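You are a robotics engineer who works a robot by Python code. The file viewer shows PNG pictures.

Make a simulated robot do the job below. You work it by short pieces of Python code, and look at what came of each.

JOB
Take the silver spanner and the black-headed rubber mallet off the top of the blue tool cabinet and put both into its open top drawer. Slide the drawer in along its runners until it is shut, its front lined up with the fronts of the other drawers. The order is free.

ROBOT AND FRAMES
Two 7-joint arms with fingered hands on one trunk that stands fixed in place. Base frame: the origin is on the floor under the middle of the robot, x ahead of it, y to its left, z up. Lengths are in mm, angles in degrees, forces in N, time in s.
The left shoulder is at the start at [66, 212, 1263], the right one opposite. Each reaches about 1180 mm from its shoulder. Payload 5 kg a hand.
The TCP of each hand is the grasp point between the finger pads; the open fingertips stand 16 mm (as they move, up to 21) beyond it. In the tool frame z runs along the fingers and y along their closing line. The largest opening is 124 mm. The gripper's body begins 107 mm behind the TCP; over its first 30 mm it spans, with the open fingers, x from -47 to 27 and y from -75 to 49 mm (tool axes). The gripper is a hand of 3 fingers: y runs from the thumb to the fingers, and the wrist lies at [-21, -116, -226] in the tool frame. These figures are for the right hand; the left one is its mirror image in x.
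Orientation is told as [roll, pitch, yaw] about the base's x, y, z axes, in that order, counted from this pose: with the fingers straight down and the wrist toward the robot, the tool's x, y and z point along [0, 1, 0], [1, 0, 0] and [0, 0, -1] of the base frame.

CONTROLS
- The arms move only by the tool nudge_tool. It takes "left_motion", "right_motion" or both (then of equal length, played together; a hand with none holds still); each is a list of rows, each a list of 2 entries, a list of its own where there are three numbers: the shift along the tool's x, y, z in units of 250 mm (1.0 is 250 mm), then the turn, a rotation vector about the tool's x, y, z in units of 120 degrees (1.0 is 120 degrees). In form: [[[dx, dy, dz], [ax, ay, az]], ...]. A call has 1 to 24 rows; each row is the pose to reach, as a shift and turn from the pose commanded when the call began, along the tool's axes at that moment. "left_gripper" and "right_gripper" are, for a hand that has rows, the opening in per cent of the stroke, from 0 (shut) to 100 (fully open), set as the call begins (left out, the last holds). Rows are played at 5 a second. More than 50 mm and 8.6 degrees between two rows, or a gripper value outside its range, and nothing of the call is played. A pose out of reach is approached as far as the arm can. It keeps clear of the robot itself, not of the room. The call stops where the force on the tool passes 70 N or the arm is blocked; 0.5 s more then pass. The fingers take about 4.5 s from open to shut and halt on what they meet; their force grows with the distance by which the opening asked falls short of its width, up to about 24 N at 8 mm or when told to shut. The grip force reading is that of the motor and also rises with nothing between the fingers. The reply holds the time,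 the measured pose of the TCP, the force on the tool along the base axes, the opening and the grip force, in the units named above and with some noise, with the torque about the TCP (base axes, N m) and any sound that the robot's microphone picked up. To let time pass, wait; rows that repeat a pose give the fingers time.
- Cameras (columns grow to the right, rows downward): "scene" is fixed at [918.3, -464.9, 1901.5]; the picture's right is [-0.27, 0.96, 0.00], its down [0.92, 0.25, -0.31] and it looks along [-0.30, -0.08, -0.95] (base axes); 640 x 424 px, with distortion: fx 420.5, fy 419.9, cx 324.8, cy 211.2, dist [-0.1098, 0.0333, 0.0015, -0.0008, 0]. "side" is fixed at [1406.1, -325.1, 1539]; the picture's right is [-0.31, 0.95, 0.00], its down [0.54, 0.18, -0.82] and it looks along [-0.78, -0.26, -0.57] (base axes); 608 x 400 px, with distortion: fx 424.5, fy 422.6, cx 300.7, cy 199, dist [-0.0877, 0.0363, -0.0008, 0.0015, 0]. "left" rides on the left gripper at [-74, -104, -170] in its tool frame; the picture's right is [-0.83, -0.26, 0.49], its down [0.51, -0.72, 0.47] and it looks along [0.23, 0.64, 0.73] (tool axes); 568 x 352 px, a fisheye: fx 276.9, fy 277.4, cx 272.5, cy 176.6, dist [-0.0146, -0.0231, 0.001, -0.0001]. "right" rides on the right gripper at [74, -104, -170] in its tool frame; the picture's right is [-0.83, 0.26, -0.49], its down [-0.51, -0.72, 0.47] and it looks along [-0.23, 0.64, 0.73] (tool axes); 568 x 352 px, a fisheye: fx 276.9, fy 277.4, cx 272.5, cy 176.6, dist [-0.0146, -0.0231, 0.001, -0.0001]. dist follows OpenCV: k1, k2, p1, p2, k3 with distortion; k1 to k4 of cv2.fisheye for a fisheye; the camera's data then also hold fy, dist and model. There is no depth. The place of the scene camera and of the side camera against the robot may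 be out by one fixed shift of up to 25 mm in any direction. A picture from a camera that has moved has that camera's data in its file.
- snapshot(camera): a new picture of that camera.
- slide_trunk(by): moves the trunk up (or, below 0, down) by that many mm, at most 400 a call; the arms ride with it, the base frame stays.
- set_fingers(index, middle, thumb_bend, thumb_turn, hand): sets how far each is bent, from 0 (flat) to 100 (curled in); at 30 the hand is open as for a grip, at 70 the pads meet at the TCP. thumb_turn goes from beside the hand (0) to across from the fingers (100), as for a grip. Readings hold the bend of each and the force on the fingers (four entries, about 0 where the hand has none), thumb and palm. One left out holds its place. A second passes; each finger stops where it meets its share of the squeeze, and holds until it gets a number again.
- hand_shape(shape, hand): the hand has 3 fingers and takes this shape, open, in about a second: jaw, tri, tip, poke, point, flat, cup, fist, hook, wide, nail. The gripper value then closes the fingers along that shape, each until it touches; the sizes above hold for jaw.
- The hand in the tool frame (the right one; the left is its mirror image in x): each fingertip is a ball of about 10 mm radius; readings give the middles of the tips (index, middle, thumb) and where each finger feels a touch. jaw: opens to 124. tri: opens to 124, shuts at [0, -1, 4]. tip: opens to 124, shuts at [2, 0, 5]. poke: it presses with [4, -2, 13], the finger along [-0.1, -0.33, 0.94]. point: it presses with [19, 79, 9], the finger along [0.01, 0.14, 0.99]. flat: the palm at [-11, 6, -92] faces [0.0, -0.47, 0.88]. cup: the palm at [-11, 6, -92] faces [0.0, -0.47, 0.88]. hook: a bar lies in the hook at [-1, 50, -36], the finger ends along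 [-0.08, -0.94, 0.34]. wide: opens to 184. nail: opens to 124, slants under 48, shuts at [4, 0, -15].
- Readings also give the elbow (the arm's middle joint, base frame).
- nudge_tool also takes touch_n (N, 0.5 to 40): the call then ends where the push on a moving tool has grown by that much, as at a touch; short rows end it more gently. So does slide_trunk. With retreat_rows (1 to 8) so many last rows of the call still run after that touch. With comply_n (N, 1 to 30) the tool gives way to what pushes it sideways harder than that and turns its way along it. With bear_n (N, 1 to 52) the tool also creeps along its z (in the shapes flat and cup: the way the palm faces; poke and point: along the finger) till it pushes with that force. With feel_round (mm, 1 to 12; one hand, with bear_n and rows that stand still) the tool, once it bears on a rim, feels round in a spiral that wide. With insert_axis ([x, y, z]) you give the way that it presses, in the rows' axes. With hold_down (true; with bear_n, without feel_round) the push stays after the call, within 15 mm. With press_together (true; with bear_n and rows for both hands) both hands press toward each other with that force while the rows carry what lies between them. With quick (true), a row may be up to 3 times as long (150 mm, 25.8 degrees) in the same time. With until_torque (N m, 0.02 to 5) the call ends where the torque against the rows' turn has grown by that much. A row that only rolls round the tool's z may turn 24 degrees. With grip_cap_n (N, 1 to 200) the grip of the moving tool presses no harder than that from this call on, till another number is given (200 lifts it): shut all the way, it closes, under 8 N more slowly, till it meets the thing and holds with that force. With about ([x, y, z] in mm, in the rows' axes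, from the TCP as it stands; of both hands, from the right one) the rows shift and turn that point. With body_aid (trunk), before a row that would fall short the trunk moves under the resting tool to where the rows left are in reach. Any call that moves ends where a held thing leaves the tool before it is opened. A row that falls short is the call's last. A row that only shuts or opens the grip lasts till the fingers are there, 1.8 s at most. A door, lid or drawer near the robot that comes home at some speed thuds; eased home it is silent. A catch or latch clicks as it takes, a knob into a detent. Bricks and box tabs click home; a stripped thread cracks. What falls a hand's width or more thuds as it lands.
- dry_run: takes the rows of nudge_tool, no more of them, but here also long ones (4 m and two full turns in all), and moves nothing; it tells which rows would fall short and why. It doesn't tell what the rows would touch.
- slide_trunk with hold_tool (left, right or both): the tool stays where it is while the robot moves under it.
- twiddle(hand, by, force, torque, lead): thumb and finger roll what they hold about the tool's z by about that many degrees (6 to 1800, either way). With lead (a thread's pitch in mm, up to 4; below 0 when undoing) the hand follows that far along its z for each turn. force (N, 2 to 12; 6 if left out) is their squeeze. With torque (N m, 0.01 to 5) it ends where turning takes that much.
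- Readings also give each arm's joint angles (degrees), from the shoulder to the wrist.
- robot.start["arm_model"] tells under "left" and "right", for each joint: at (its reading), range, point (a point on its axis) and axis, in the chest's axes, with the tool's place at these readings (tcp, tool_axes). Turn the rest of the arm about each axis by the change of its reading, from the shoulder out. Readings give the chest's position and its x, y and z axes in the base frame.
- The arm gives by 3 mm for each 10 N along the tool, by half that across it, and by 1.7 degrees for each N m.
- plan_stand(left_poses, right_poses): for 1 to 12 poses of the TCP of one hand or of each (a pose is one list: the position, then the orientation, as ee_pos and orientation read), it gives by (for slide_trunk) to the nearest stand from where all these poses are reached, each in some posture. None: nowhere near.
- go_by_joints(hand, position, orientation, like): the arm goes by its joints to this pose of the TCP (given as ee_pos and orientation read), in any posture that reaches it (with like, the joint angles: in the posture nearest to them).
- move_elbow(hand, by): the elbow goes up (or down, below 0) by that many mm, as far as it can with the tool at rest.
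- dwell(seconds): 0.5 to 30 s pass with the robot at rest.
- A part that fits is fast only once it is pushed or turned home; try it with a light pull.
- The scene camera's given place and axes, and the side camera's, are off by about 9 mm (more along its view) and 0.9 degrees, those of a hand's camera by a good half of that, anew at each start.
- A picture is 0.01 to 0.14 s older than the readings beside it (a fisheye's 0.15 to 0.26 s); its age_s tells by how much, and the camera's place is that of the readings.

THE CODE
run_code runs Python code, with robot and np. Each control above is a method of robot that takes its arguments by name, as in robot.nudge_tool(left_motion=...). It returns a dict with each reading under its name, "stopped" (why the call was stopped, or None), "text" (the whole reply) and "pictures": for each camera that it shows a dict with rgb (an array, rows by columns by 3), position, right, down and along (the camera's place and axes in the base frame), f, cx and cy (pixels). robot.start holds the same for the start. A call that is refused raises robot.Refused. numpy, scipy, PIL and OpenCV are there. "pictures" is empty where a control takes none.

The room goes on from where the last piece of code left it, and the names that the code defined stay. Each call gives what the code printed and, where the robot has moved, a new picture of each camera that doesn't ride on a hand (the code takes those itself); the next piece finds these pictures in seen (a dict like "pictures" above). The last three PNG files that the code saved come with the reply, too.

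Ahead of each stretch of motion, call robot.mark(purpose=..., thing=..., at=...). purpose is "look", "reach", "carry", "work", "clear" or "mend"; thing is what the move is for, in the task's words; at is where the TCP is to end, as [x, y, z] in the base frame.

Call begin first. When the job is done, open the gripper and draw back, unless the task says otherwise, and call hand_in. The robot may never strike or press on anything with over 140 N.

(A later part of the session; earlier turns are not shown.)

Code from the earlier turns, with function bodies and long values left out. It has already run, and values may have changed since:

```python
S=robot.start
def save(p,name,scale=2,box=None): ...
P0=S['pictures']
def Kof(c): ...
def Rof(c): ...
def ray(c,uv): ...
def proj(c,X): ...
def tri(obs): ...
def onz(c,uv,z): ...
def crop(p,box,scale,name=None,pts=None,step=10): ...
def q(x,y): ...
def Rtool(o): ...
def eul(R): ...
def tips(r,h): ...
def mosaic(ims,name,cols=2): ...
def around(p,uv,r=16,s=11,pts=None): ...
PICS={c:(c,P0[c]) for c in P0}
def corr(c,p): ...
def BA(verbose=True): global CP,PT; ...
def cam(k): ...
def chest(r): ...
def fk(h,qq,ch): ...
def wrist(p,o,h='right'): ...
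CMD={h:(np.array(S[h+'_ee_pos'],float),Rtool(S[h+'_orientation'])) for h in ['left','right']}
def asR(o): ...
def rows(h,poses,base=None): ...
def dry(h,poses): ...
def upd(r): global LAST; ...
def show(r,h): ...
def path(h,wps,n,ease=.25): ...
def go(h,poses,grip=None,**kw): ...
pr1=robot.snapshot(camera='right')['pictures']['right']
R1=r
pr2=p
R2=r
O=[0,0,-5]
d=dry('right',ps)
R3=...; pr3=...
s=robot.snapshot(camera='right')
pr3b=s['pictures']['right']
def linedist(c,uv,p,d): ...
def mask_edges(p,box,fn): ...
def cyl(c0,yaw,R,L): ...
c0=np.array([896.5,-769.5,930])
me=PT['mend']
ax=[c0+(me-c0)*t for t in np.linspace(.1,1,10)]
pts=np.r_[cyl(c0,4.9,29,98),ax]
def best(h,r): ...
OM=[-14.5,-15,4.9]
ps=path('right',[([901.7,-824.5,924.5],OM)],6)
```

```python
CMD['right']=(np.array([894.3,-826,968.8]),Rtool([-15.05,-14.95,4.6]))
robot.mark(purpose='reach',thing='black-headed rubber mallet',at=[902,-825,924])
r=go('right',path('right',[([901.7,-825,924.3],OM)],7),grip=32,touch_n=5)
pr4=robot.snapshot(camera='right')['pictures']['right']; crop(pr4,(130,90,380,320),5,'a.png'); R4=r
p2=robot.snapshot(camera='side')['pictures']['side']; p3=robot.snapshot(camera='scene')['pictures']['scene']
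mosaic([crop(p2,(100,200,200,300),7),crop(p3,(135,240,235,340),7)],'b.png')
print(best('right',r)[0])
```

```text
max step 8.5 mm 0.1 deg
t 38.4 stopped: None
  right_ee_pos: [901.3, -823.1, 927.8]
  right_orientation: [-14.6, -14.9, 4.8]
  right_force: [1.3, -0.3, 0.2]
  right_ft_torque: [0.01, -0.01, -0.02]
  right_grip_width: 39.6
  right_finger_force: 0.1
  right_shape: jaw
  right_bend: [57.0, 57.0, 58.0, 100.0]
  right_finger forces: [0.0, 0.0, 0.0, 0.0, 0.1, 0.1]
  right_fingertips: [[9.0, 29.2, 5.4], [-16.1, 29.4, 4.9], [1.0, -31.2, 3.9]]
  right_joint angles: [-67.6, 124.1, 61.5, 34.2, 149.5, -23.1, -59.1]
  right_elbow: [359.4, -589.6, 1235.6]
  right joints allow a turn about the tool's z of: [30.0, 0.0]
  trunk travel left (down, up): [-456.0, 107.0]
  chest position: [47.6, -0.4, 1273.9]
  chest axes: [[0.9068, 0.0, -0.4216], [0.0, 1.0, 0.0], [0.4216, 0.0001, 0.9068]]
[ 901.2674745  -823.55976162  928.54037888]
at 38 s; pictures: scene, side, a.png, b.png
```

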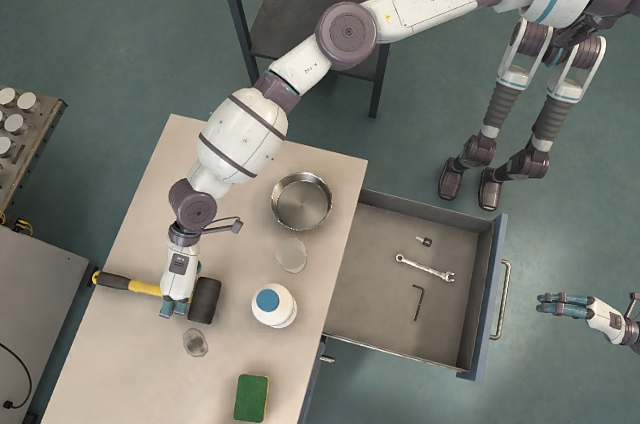

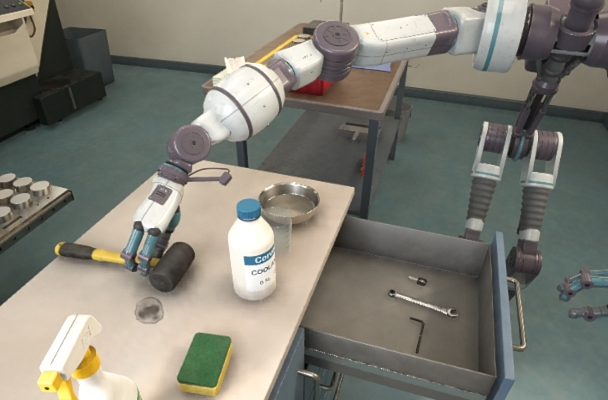

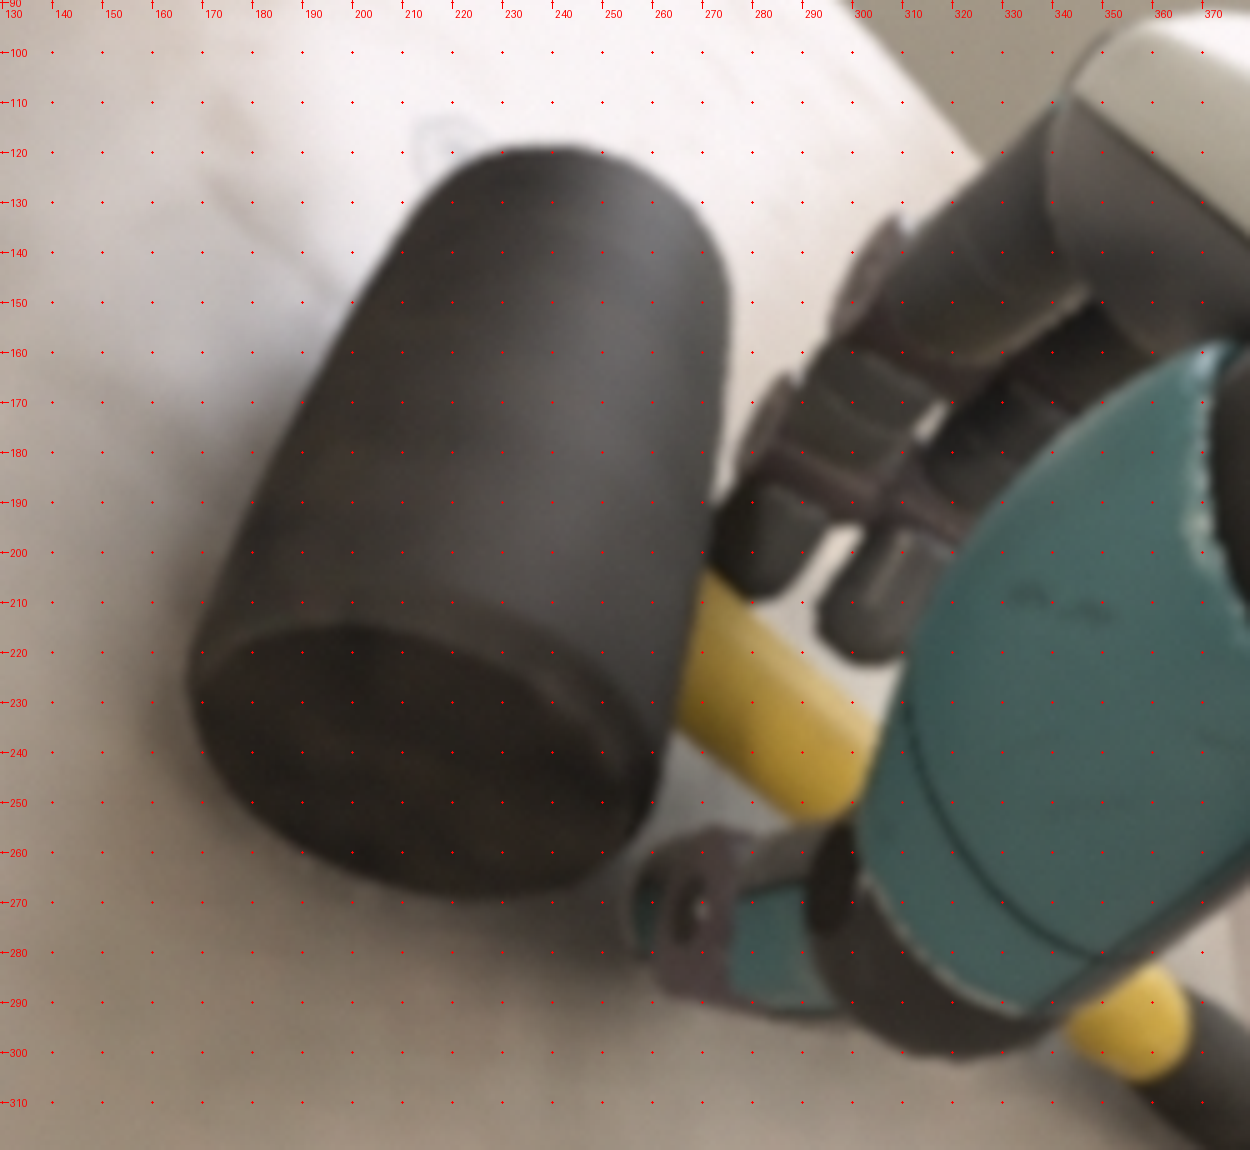

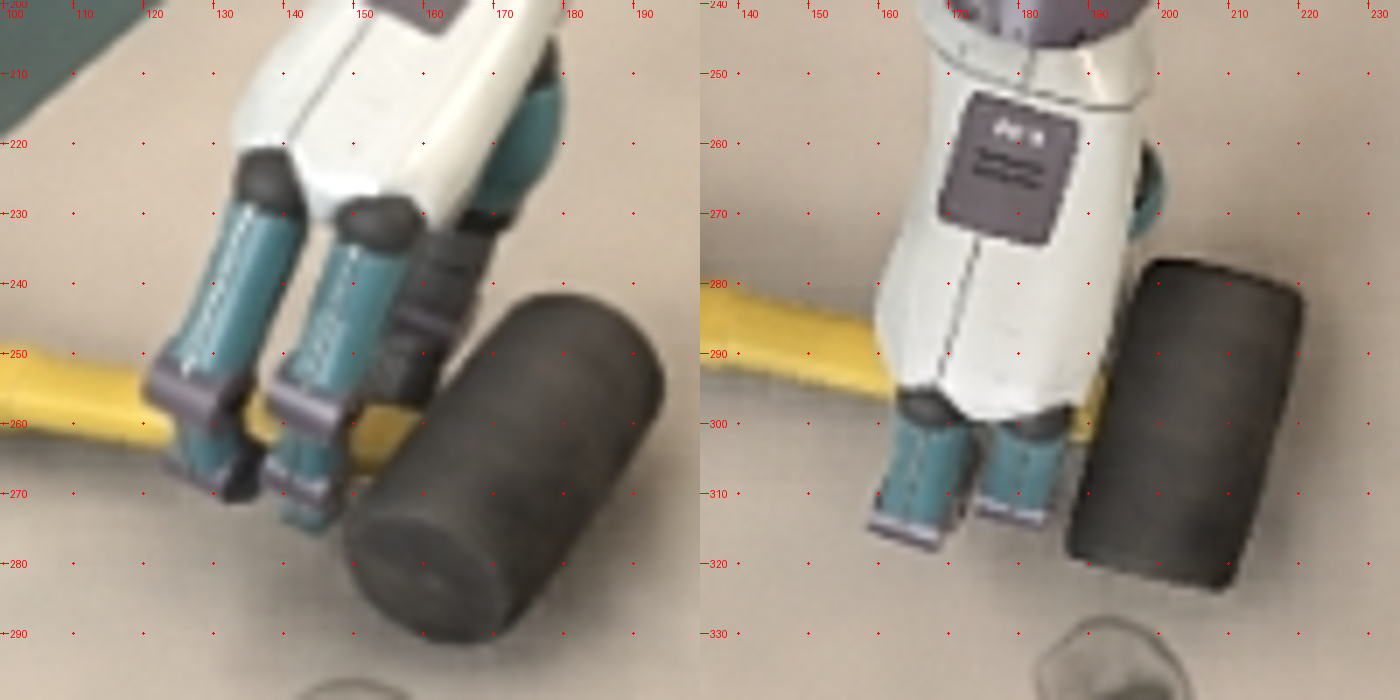

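```python
p0,Rc=CMD['right']
ps=[(p0+np.array([.3,0,-2.5]),Rc)]+[(p0+np.array([.5,0,-4.8]),Rc)]*6
r=go('right',ps,grip=0,grip_cap_n=200)
pr5=robot.snapshot(camera='right')['pictures']['right']; crop(pr5,(130,90,380,320),5,'a.png'); R5=r
```

```text
t 40.2 stopped: None
  right_ee_pos: [901.4, -823.6, 921.8]
  right_orientation: [-14.7, -14.9, 4.9]
  right_force: [1.2, 0.1, 0.2]
  right_mean force: [0.48, -0.27, 1.54]
  right_ft_torque: [-0.05, -0.06, 0.03]
  right_grip_width: 18.5
  right_finger_force: 16.9
  right_shape: jaw
  right_bend: [66.0, 64.0, 65.0, 100.0]
  right_finger forces: [9.5, 6.3, 0.0, 0.1, 16.9, 0.0]
  right_fingertips: [[7.5, 17.1, 4.0], [-14.7, 19.4, 4.4], [0.1, -15.9, 3.3]]
  right_touch: [[6.7, 12.9, -0.2], [-15.8, 12.7, 2.9], [-1.2, -10.4, -1.0]]
  right_joint angles: [-67.7, 125.0, 58.9, 33.0, 154.5, -23.0, -62.1]
  right_elbow: [365.4, -586.0, 1230.9]
  right joints allow a turn about the tool's z of: [30.0, 0.0]
  trunk travel left (down, up): [-456.0, 107.0]
  chest position: [47.5, -0.7, 1273.8]
  chest axes: [[0.9068, 0.0001, -0.4216], [0.0, 1.0, 0.0001], [0.4216, -0.0001, 0.9068]]
at 40 s; pictures: scene, side, a.png
```

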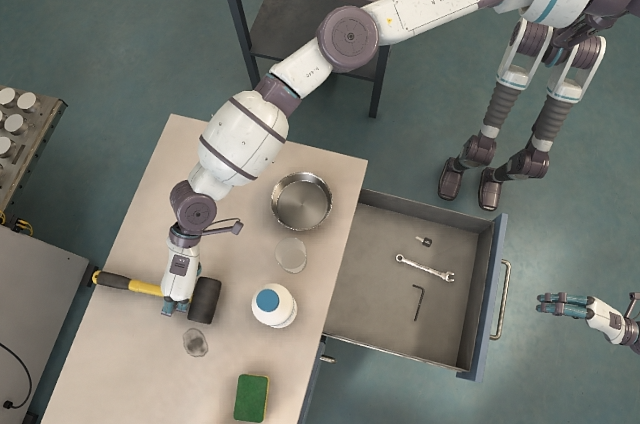

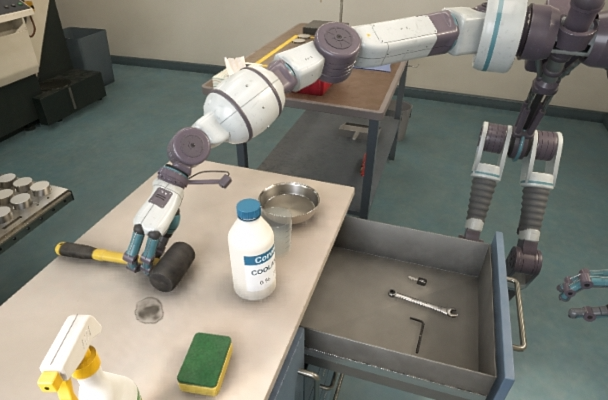

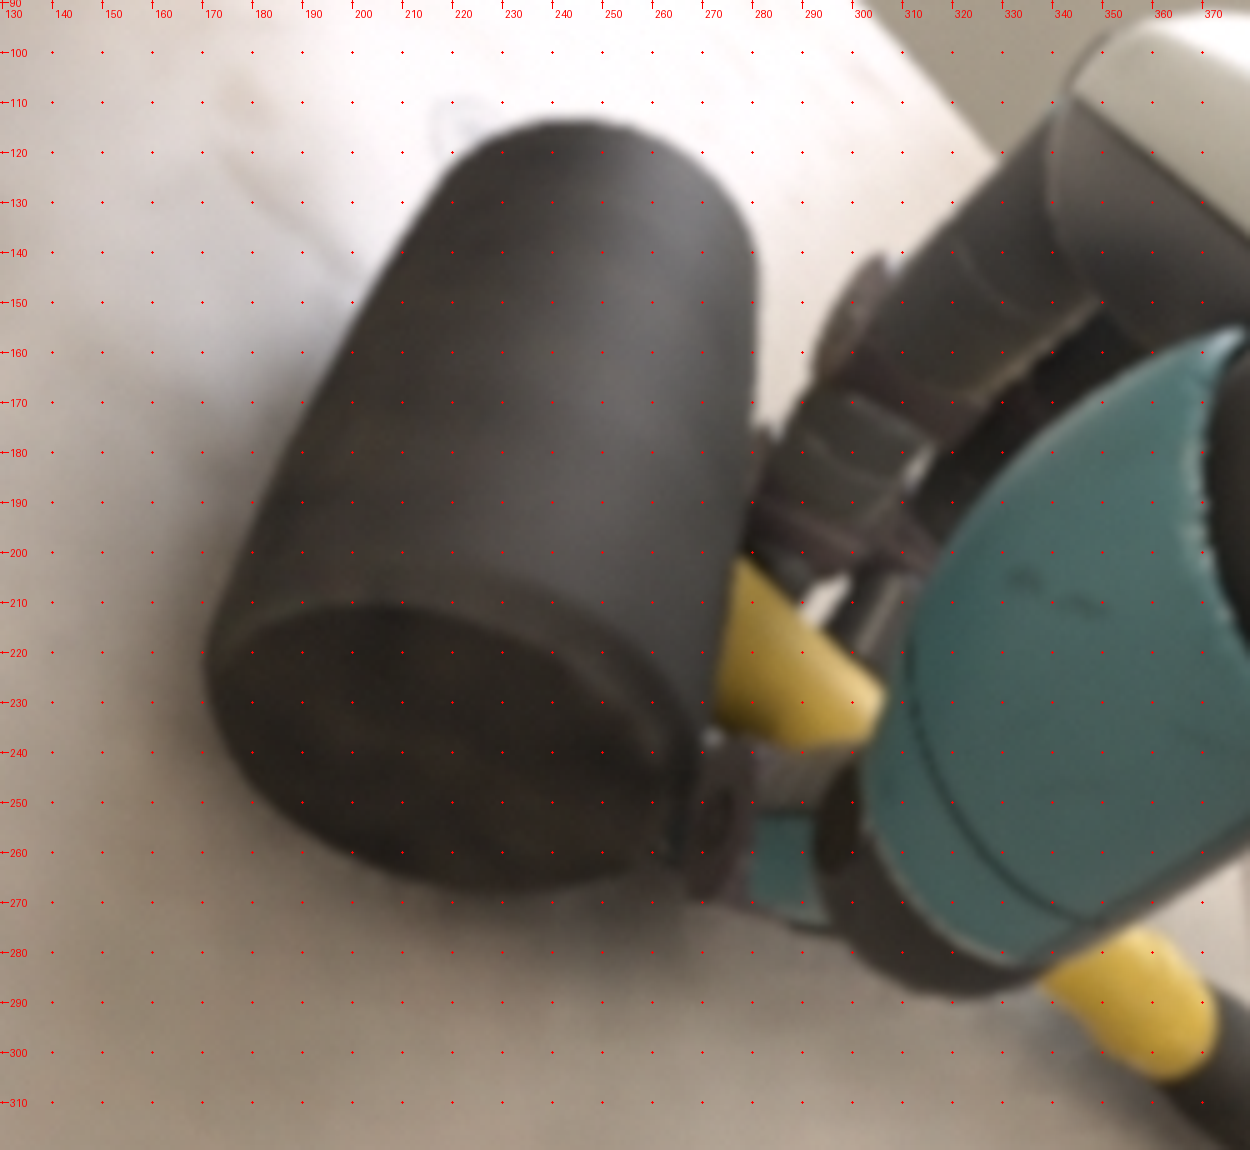

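```python
robot.mark(purpose='carry',thing='black-headed rubber mallet',at=[764,-382,746])
r=go('right',path('right',[([897,-824,962],OM)],6,ease=.4))
pr6=robot.snapshot(camera='right')['pictures']['right']; crop(pr6,(130,90,380,320),5,'a.png'); R6=r
p2=robot.snapshot(camera='side')['pictures']['side']; p3=robot.snapshot(camera='scene')['pictures']['scene']
mosaic([crop(p3,(65,250,235,335),8),crop(p2,(35,210,205,300),8)],'b.png',1)
```

```text
max step 11.0 mm 0.1 deg
t 41.9 stopped: None
  right_ee_pos: [896.9, -825.1, 961.8]
  right_orientation: [-14.2, -15.2, 4.8]
  right_force: [-0.8, -0.5, -4.5]
  right_ft_torque: [-0.07, 0.0, 0.01]
  right_grip_width: 17.3
  right_finger_force: 24.3
  right_shape: jaw
  right_bend: [66.0, 64.0, 65.0, 100.0]
  right_finger forces: [13.9, 7.2, 0.1, 0.0, 18.9, 0.1]
  right_fingertips: [[7.5, 17.1, 4.0], [-16.3, 19.3, 3.9], [0.1, -15.9, 3.3]]
  right_touch: [[6.8, 12.1, 0.2], [-15.5, 11.8, 3.9], [-1.7, -10.0, -2.1]]
  right_joint angles: [-61.0, 122.5, 54.4, 38.2, 150.3, -22.9, -56.7]
  right_elbow: [349.0, -596.9, 1264.8]
  right joints allow a turn about the tool's z of: [40.0, -10.0]
  trunk travel left (down, up): [-456.0, 107.0]
  chest position: [47.3, -0.6, 1273.1]
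  chest axes: [[0.9066, 0.0002, -0.422], [0.0, 1.0, 0.0005], [0.422, -0.0005, 0.9066]]
at 42 s; pictures: scene, side, a.png, b.png
```

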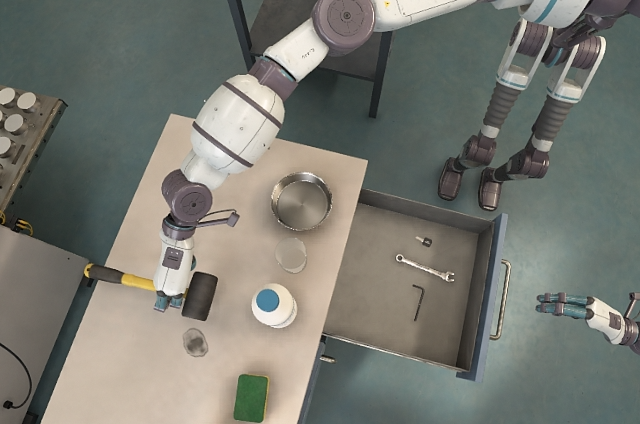

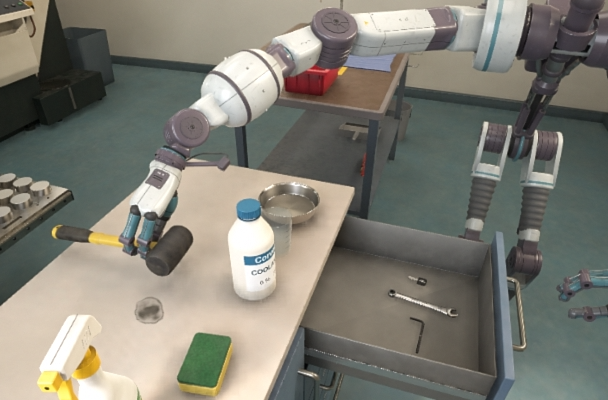

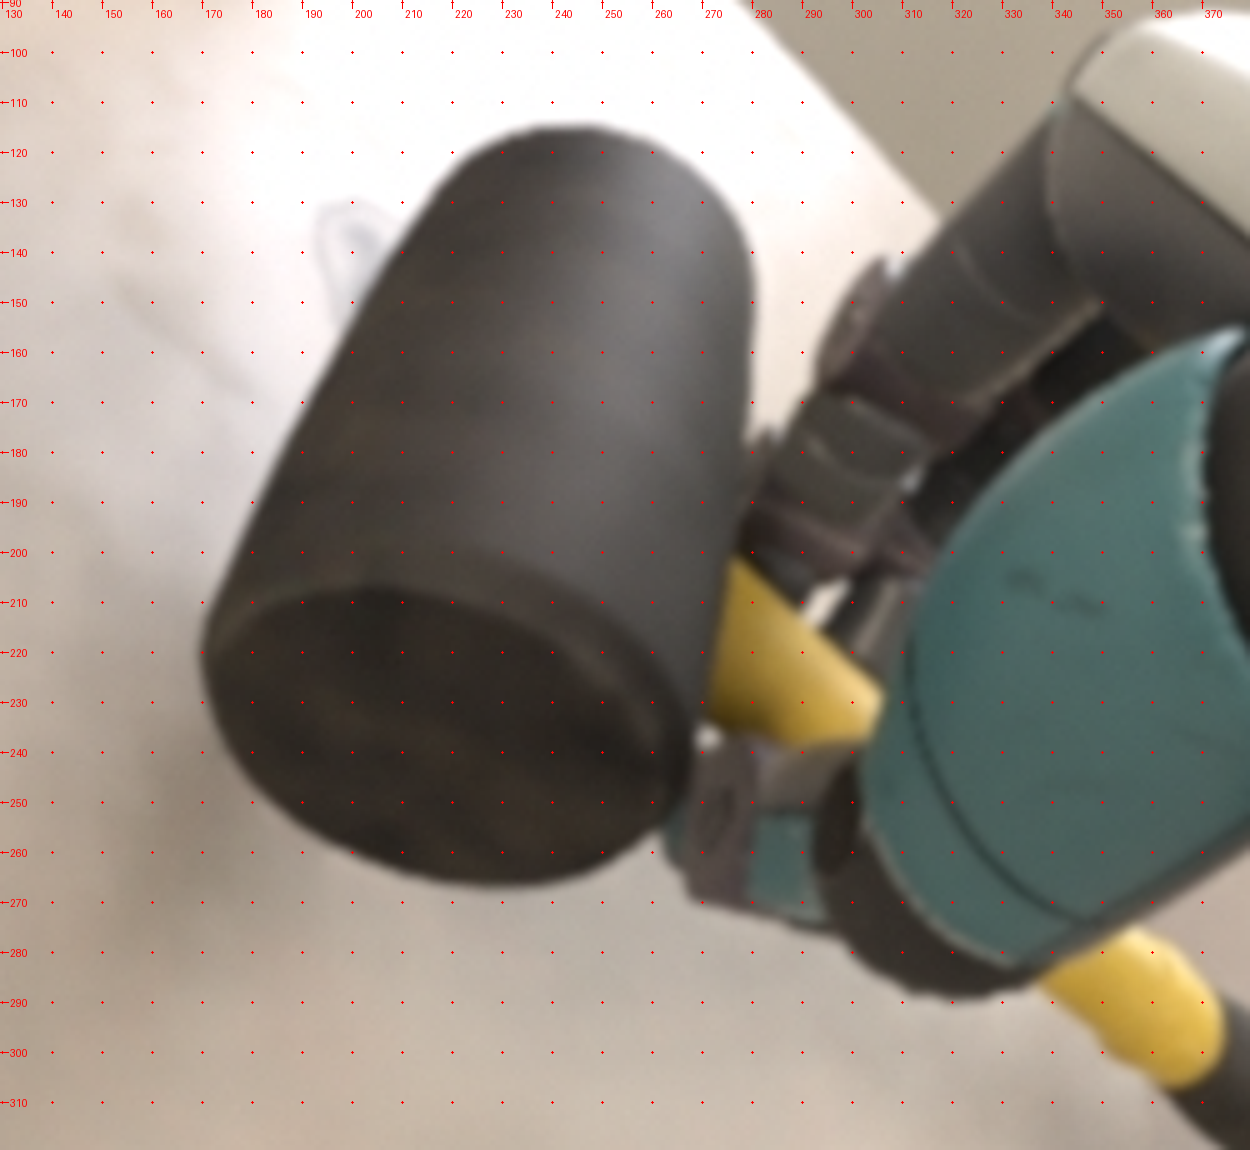

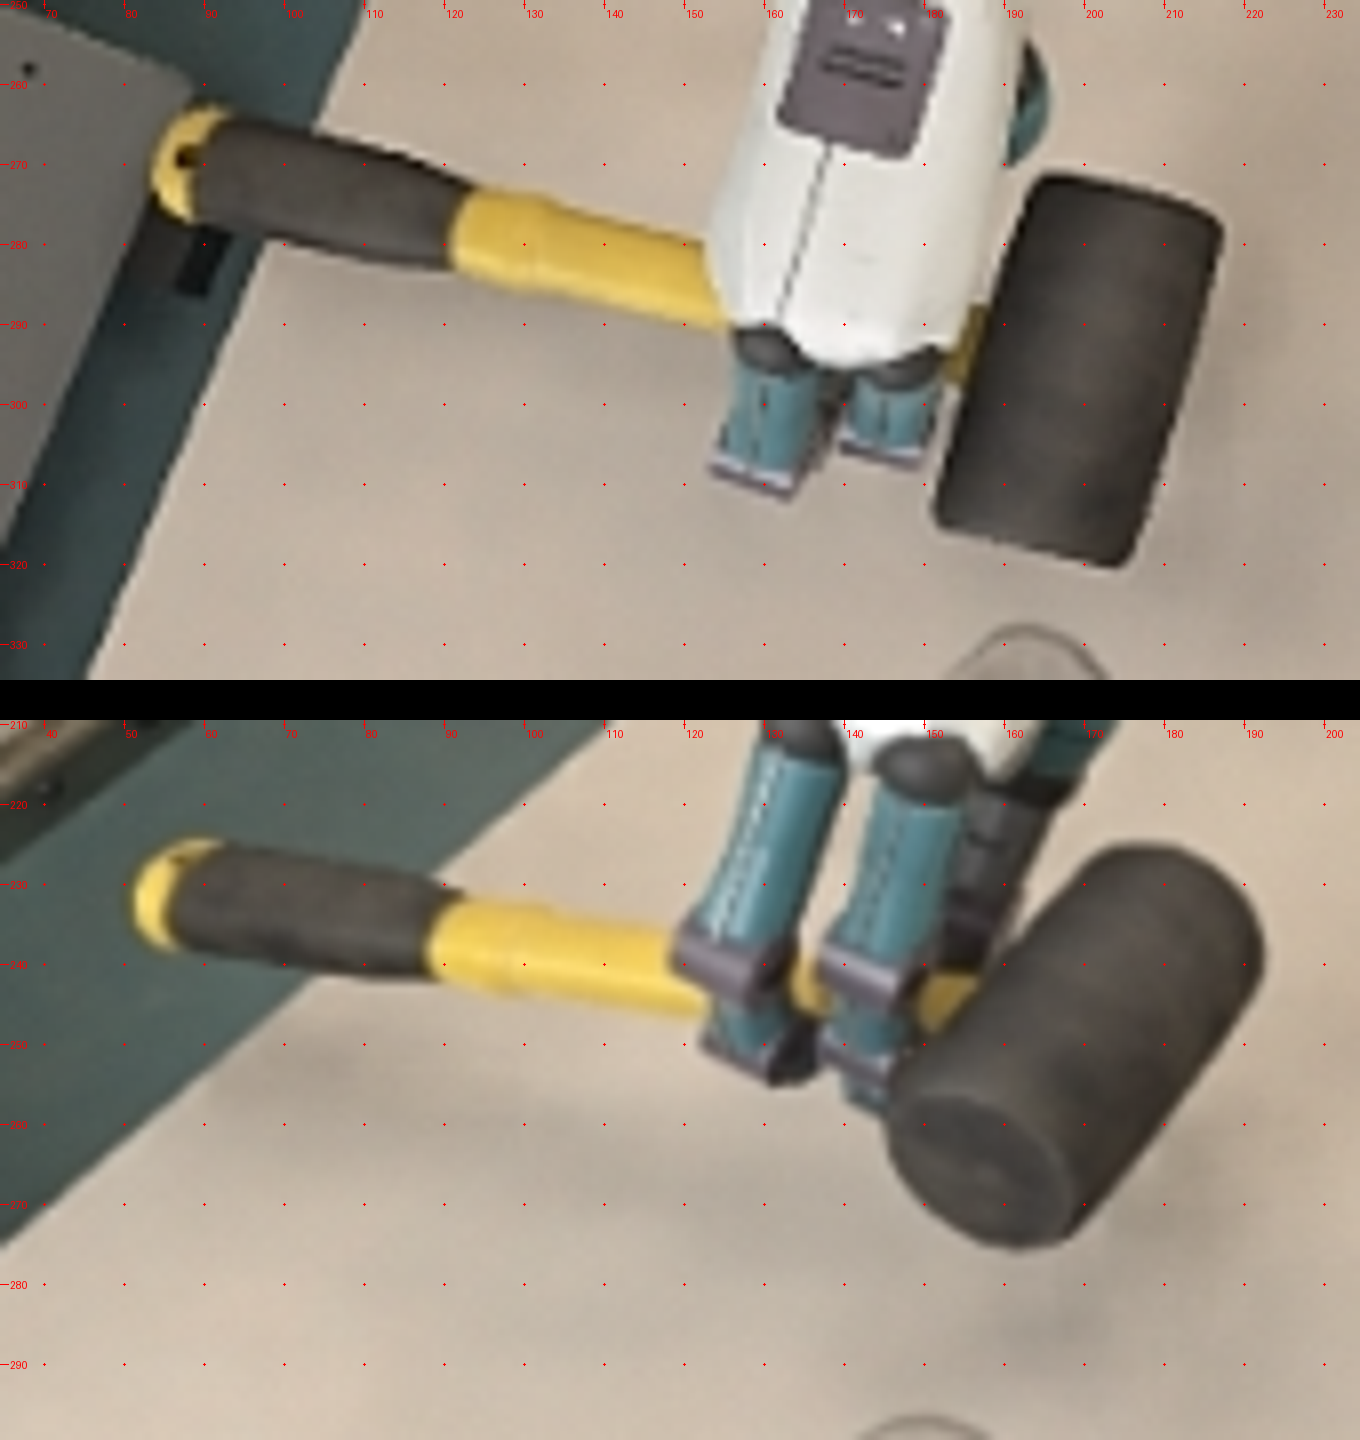

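```python
pg=np.array([901.4,-823.6,922.3]); Rg=Rtool([-14.6,-14.9,4.85])
c0=np.array([897,-769.5,928.5]); a=np.array([np.cos(.085),np.sin(.085),0]); me2=np.array([922.5,-1050,913])
SPH=[((c0+s*a-pg)@Rg,r_,'head') for s,r_ in[(-30,33),(0,28),(30,33)]]+[((c0+(me2-c0)*t-pg)@Rg,15,'handle') for t in np.linspace(.2,1,9)]
SPH+=[(np.array(v,float),r_,n) for v,r_,n in [((74,-104,-170),25,'cam'),((-21,-116,-226),55,'wrist'),((0,40,-40),35,'fing'),((0,25,-95),40,'knuck'),((-5,-40,-130),50,'palm'),((0,-45,-50),25,'thumb')]]
print('cup top',tri([(cam('scene'),q(725,634)),(cam('left'),q(1345,208))]))
CYL=[('bottle',868,-600,47,1103),('cup',751,-600,40,1005),('dish',610,-618,77,952)]
BOX=[('top',(443,-1050,870),(1350,-488,901)),('near',(495,-490,720),(504,-120,840)),('far',(885,-490,720),(893,-120,840)),('front',(481,-126,700),(909,-101,870))]
def clear(ps):
    m={}
    for p,R in ps:
        for v,r_,n in SPH:
            X=p+asR(R)@v
            for k,x,y,rr,z in CYL:
                d=np.hypot(max(0,np.hypot(X[0]-x,X[1]-y)-rr),max(0,X[2]-z))-r_
                if d<m.get(k,(1e9,))[0]: m[k]=(round(d),n)
            for k,lo,hi in BOX:
                d=np.linalg.norm(X-np.clip(X,lo,hi))-r_
                if d<m.get(k,(1e9,))[0]: m[k]=(round(d),n)
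    return m
o=lambda y:[-14.5,-15,y]
W=[([800,-818,1045],o(-2)),([678,-690,1075],o(-26)),([672,-520,1065],o(-52)),([748,-388,985],o(-74)),([765,-378,900],o(-77))]
ps=path('right',W,24,ease=.2); print(clear(ps)); print(dry('right',ps))
down=[(np.array([767,-384,z]),o(-77)) for z in range(900,740,-10)]; print(clear(down))
print(dry('right',ps[1::2]+[down[-1]]))
for v,r_,n in SPH: print(n,(down[-1][0]+Rtool(o(-77))@v).round())
PICS['sc2']=('scene',seen['scene']); print('spanner',onz(cam('sc2'),(399,257.5),729),onz(cam('sc2'),(450,277),729))
```

```text
cup top (array([ 752.31165957, -600.64979788,  991.46772431]), [array([0.2, 0.8]), array([0.7, 0.1])])
max step 44.8 mm 5.9 deg
{'bottle': (58, 'head'), 'cup': (40, 'head'), 'dish': (72, 'handle'), 'top': (38, 'head'), 'near': (49, 'handle'), 'far': (57, 'head'), 'front': (146, 'cam')}
every row is in reach
right fingertips at the last pose, as now bent (base frame): [[776.0, -393.0, 898.0], [753.0, -399.0, 904.0], [761.0, -363.0, 892.0]]
{'bottle': (123, 'head'), 'cup': (118, 'fing'), 'dish': (99, 'handle'), 'top': (36, 'handle'), 'near': (27, 'handle'), 'far': (20, 'cam'), 'front': (52, 'wrist')}
right hand would fall short: row 13 (row 13: joint 1, 2 at its end (1 is at the shoulder); short by 48.0 mm and 0.0 degrees; another posture of the arm reaches the last pose; with body_aid the robot looks for a place from which the rows are in reach)
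right fingertips at the last pose, as now bent (base frame): [[778.0, -400.0, 748.0], [755.0, -405.0, 754.0], [763.0, -370.0, 742.0]]
head [ 813. -343.  756.]
head [ 820. -372.  756.]
head [ 827. -401.  756.]
handle [ 765. -385.  753.]
handle [ 738. -391.  752.]
handle [ 710. -398.  750.]
handle [ 683. -405.  748.]
handle [ 656. -411.  747.]
handle [ 628. -418.  745.]
handle [ 601. -424.  744.]
handle [ 573. -431.  742.]
handle [ 546. -437.  740.]
cam [ 847. -224.  864.]
wrist [ 764. -210.  936.]
fing [ 783. -410.  798.]
knuck [ 790. -379.  845.]
palm [ 778. -308.  862.]
thumb [ 767. -327.  785.]
spanner [ 633.81268049 -337.42421807  729.        ] [ 651.43371435 -185.83240736  729.        ]
at 42 s; pictures: scene, side
```

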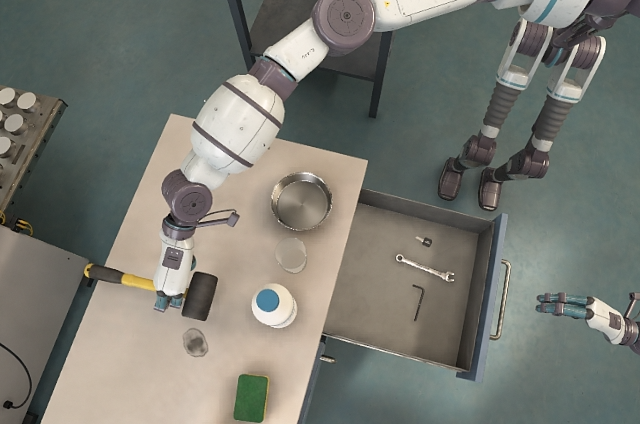

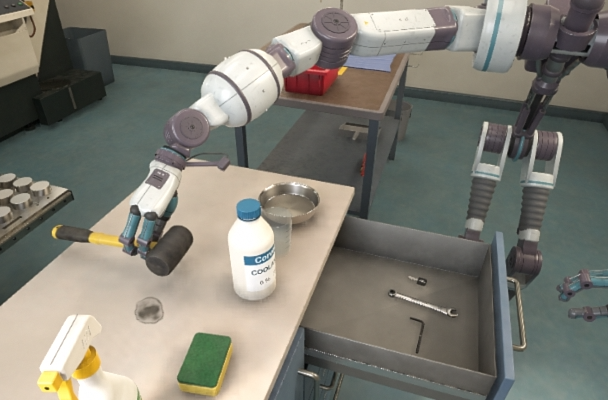

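```python
W=[([795,-820,1050],o(-2)),([672,-690,1080],o(-26)),([668,-520,1070],o(-52)),([748,-385,990],o(-73)),([765,-378,895],o(-75.5))]
ps=path('right',W,24,ease=.2); print(clear(ps)); d=dry('right',ps); print(d)
print(clear([(np.array([765,-378,z]),o(-75.5)) for z in range(896,740,-10)]))
if d.startswith('every'):
    r=go('right',ps); R7=r
    pr7=robot.snapshot(camera='right')['pictures']['right']; save(pr7,'a.png',2.5)
    p2=robot.snapshot(camera='side')['pictures']['side']; p3=robot.snapshot(camera='scene')['pictures']['scene']
    X=np.array([CMD['right'][0]+CMD['right'][1]@v for v,_,_ in SPH])
    mosaic([crop(p3,(300,160,530,400),3.5,pts=proj(cam('scene'),X),step=20),crop(p2,(280,130,510,400),3.5,pts=proj(cam('side'),X),step=20)],'b.png')
```

```text
max step 47.1 mm 6.0 deg
{'bottle': (62, 'head'), 'cup': (44, 'head'), 'dish': (77, 'handle'), 'top': (34, 'handle'), 'near': (46, 'handle'), 'far': (53, 'head'), 'front': (140, 'cam')}
every row is in reach
right fingertips at the last pose, as now bent (base frame): [[776.0, -393.0, 893.0], [754.0, -399.0, 899.0], [761.0, -363.0, 887.0]]
{'bottle': (131, 'head'), 'cup': (124, 'fing'), 'dish': (100, 'handle'), 'top': (36, 'handle'), 'near': (26, 'handle'), 'far': (23, 'cam'), 'front': (45, 'wrist')}
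t 48.0 stopped: None
  right_ee_pos: [765.1, -377.7, 894.1]
  right_orientation: [-14.6, -14.9, -75.4]
  right_force: [-0.5, 0.1, -4.4]
  right_ft_torque: [-0.03, 0.05, -0.02]
  right_grip_width: 17.6
  right_finger_force: 24.2
  right_shape: jaw
  right_bend: [66.0, 64.0, 65.0, 100.0]
  right_finger forces: [13.3, 8.6, 0.0, 0.0, 19.4, 0.0]
  right_fingertips: [[7.5, 17.1, 4.0], [-14.7, 20.3, 3.6], [-0.8, -15.4, 2.5]]
  right_touch: [[6.7, 11.9, 0.0], [-16.4, 13.2, 1.5], [-2.7, -9.5, -1.6]]
  right_joint angles: [-54.2, 146.6, 49.4, 87.5, 68.5, -99.3, 127.3]
  right_elbow: [478.0, -450.2, 1318.2]
  right joints allow a turn about the tool's z of: [20.0, -210.0]
  trunk travel left (down, up): [-456.0, 107.0]
  chest position: [47.8, 0.6, 1272.6]
  chest axes: [[0.9061, 0.0, -0.4231], [0.0, 1.0, 0.0001], [0.4231, -0.0001, 0.9061]]
at 48 s; pictures: scene, side, a.png, b.png
```

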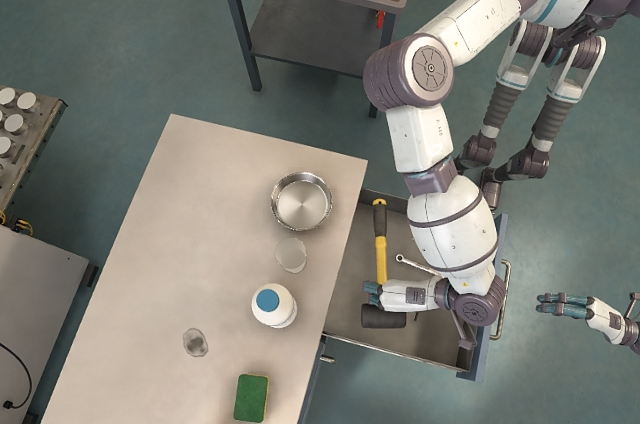

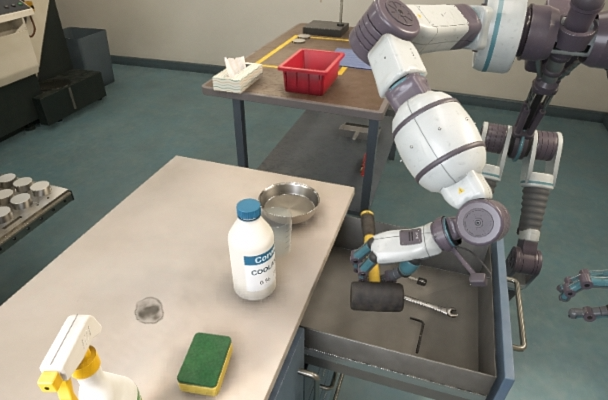

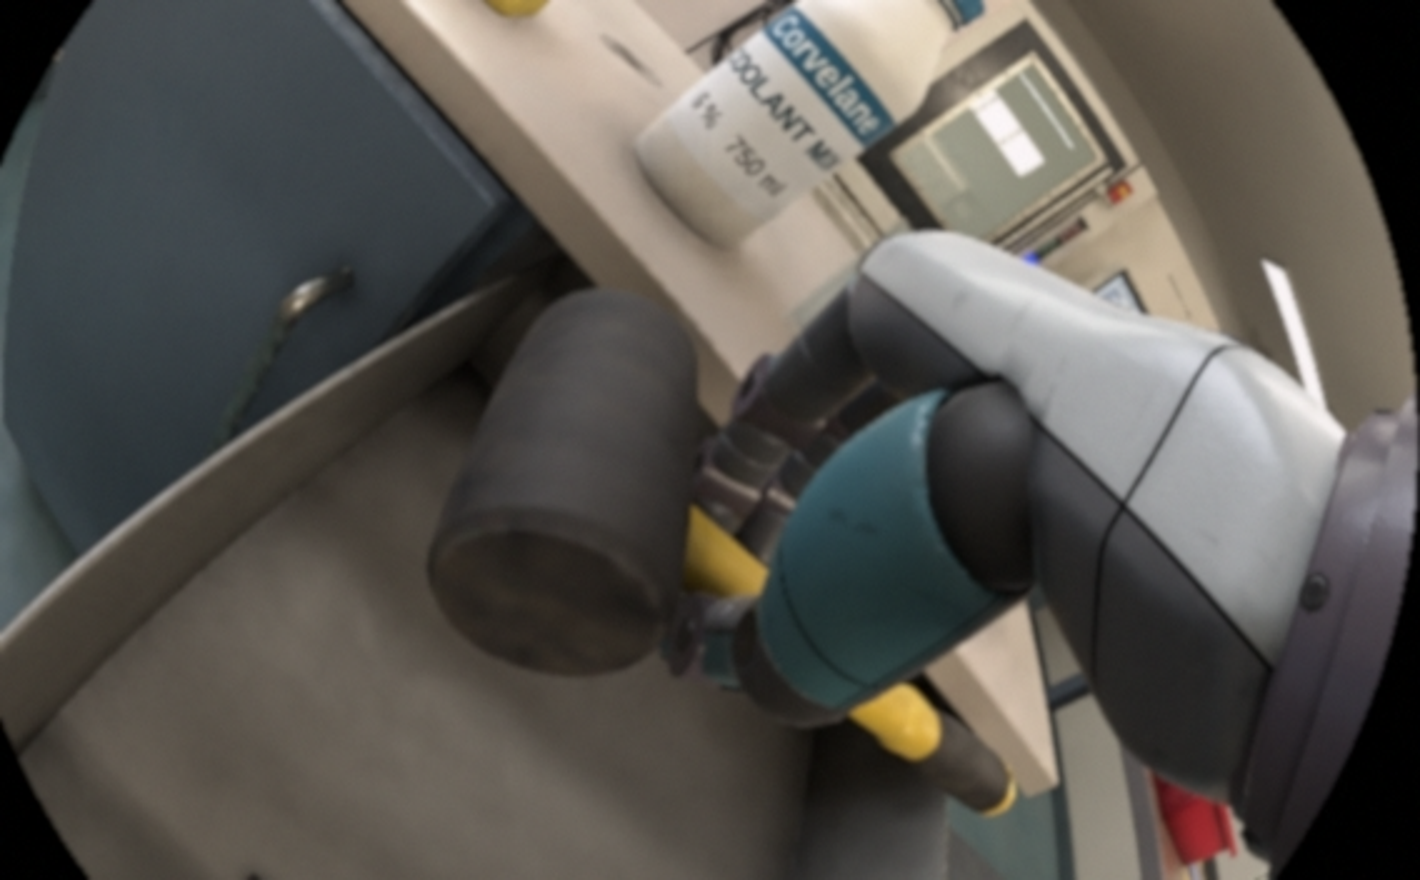

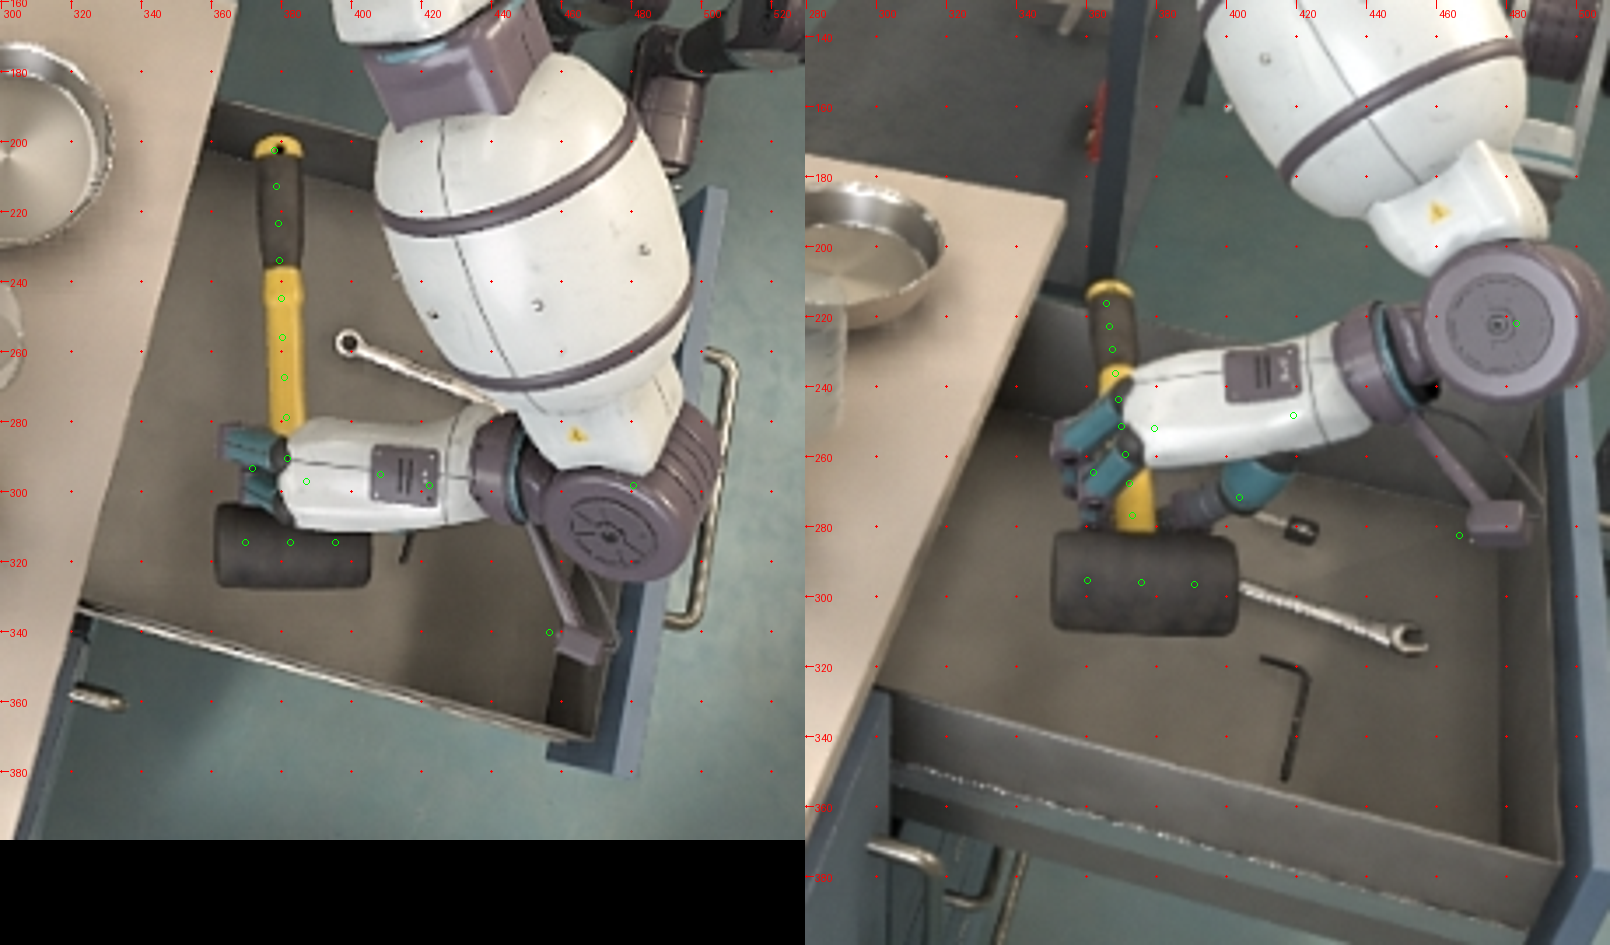

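```python
robot.mark(purpose='carry',thing='black-headed rubber mallet',at=[765,-378,746])
r=upd(robot.slide_trunk(by=-128,hold_tool='left')); print(r['text'])
```

```text
clock: 50.4
left_ee_pos: [693.5, 19.7, 881.5]
left_orientation: [0.0, -54.9, -89.8]
left_force: [1.1, -0.1, -1.2]
left_ft_torque: [0.0, -0.01, -0.01]
left_grip_width: 44.7
left_finger_force: 0.1
left_shape: jaw
left_bend: [56.0, 56.0, 56.0, 100.0]
left_finger forces: [0.0, 0.1, 0.0, 0.1, 0.0, 0.1]
left_fingertips: [[-8.7, 32.2, 5.3], [14.7, 31.3, 4.0], [-0.2, -33.0, 3.1]]
left_joint angles: [69.7, 39.0, -38.3, 96.9, 135.1, -55.8, -75.8]
left_elbow: [339.4, 498.2, 841.8]
right_ee_pos: [765.0, -376.4, 764.2]
right_orientation: [-14.7, -14.9, -75.3]
right_force: [0.2, -0.4, -5.2]
right_ft_torque: [0.0, 0.06, -0.03]
right_grip_width: 17.6
right_finger_force: 24.4
right_shape: jaw
right_bend: [66.0, 64.0, 65.0, 100.0]
right_finger forces: [14.0, 8.2, 0.1, 0.1, 19.5, 0.1]
right_fingertips: [[7.5, 17.1, 4.0], [-15.0, 18.7, 3.7], [0.0, -16.1, 2.9]]
right_touch: [[7.5, 12.0, -0.5], [-14.9, 13.4, 1.8], [-1.1, -9.3, -1.9]]
right_joint angles: [-42.5, 146.6, 45.2, 91.8, 71.0, -98.0, 130.5]
right_elbow: [497.9, -452.4, 1208.4]
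trunk travel left (down, up): [-328.0, 235.0]
chest position: [74.0, -0.9, 1147.4]
chest axes: [[0.8318, 0.0001, -0.5551], [0.0, 1.0, 0.0002], [0.5551, -0.0001, 0.8318]]
at 50 s; pictures: scene, side
```

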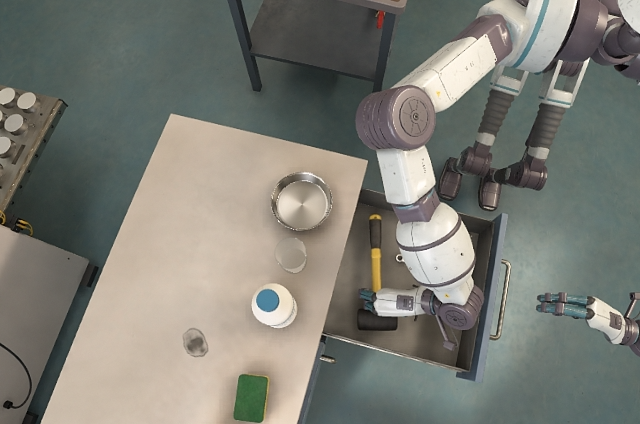

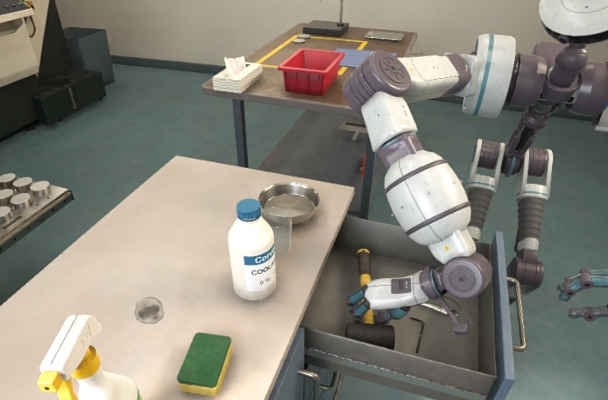

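```python
p0,Rc=CMD['right']
ps=[(p0+np.array([0,0,-d]),Rc) for d in (5,10,13,15.5,17.5,19.5,21)]
r=go('right',ps,touch_n=5)
p=robot.snapshot(camera='right')['pictures']['right']; save(p,'a.png',2.5)
```

```text
t 52.7 stopped: None
  right_ee_pos: [763.8, -376.3, 745.5]
  right_orientation: [-14.6, -14.9, -75.3]
  right_force: [-1.0, 0.9, -3.1]
  right_ft_torque: [-0.03, 0.01, 0.03]
  right_grip_width: 17.7
  right_finger_force: 24.3
  right_shape: jaw
  right_bend: [66.0, 64.0, 65.0, 100.0]
  right_finger forces: [12.8, 8.4, 0.0, 0.0, 19.4, 0.0]
  right_fingertips: [[8.8, 15.8, 4.0], [-15.0, 18.7, 3.7], [0.0, -16.1, 2.9]]
  right_touch: [[7.4, 11.7, -0.1], [-15.6, 13.2, 1.9], [-0.9, -10.0, -1.7]]
  right_joint angles: [-44.9, 146.8, 45.7, 90.8, 69.8, -97.3, 131.3]
  right_elbow: [501.4, -452.7, 1194.9]
  right joints allow a turn about the tool's z of: [20.0, -230.0]
  trunk travel left (down, up): [-328.0, 235.0]
  chest position: [73.4, -0.1, 1148.4]
  chest axes: [[0.8326, 0.0001, -0.5539], [0.0, 1.0, 0.0001], [0.5539, -0.0001, 0.8326]]
at 53 s; pictures: scene, side, a.png
```

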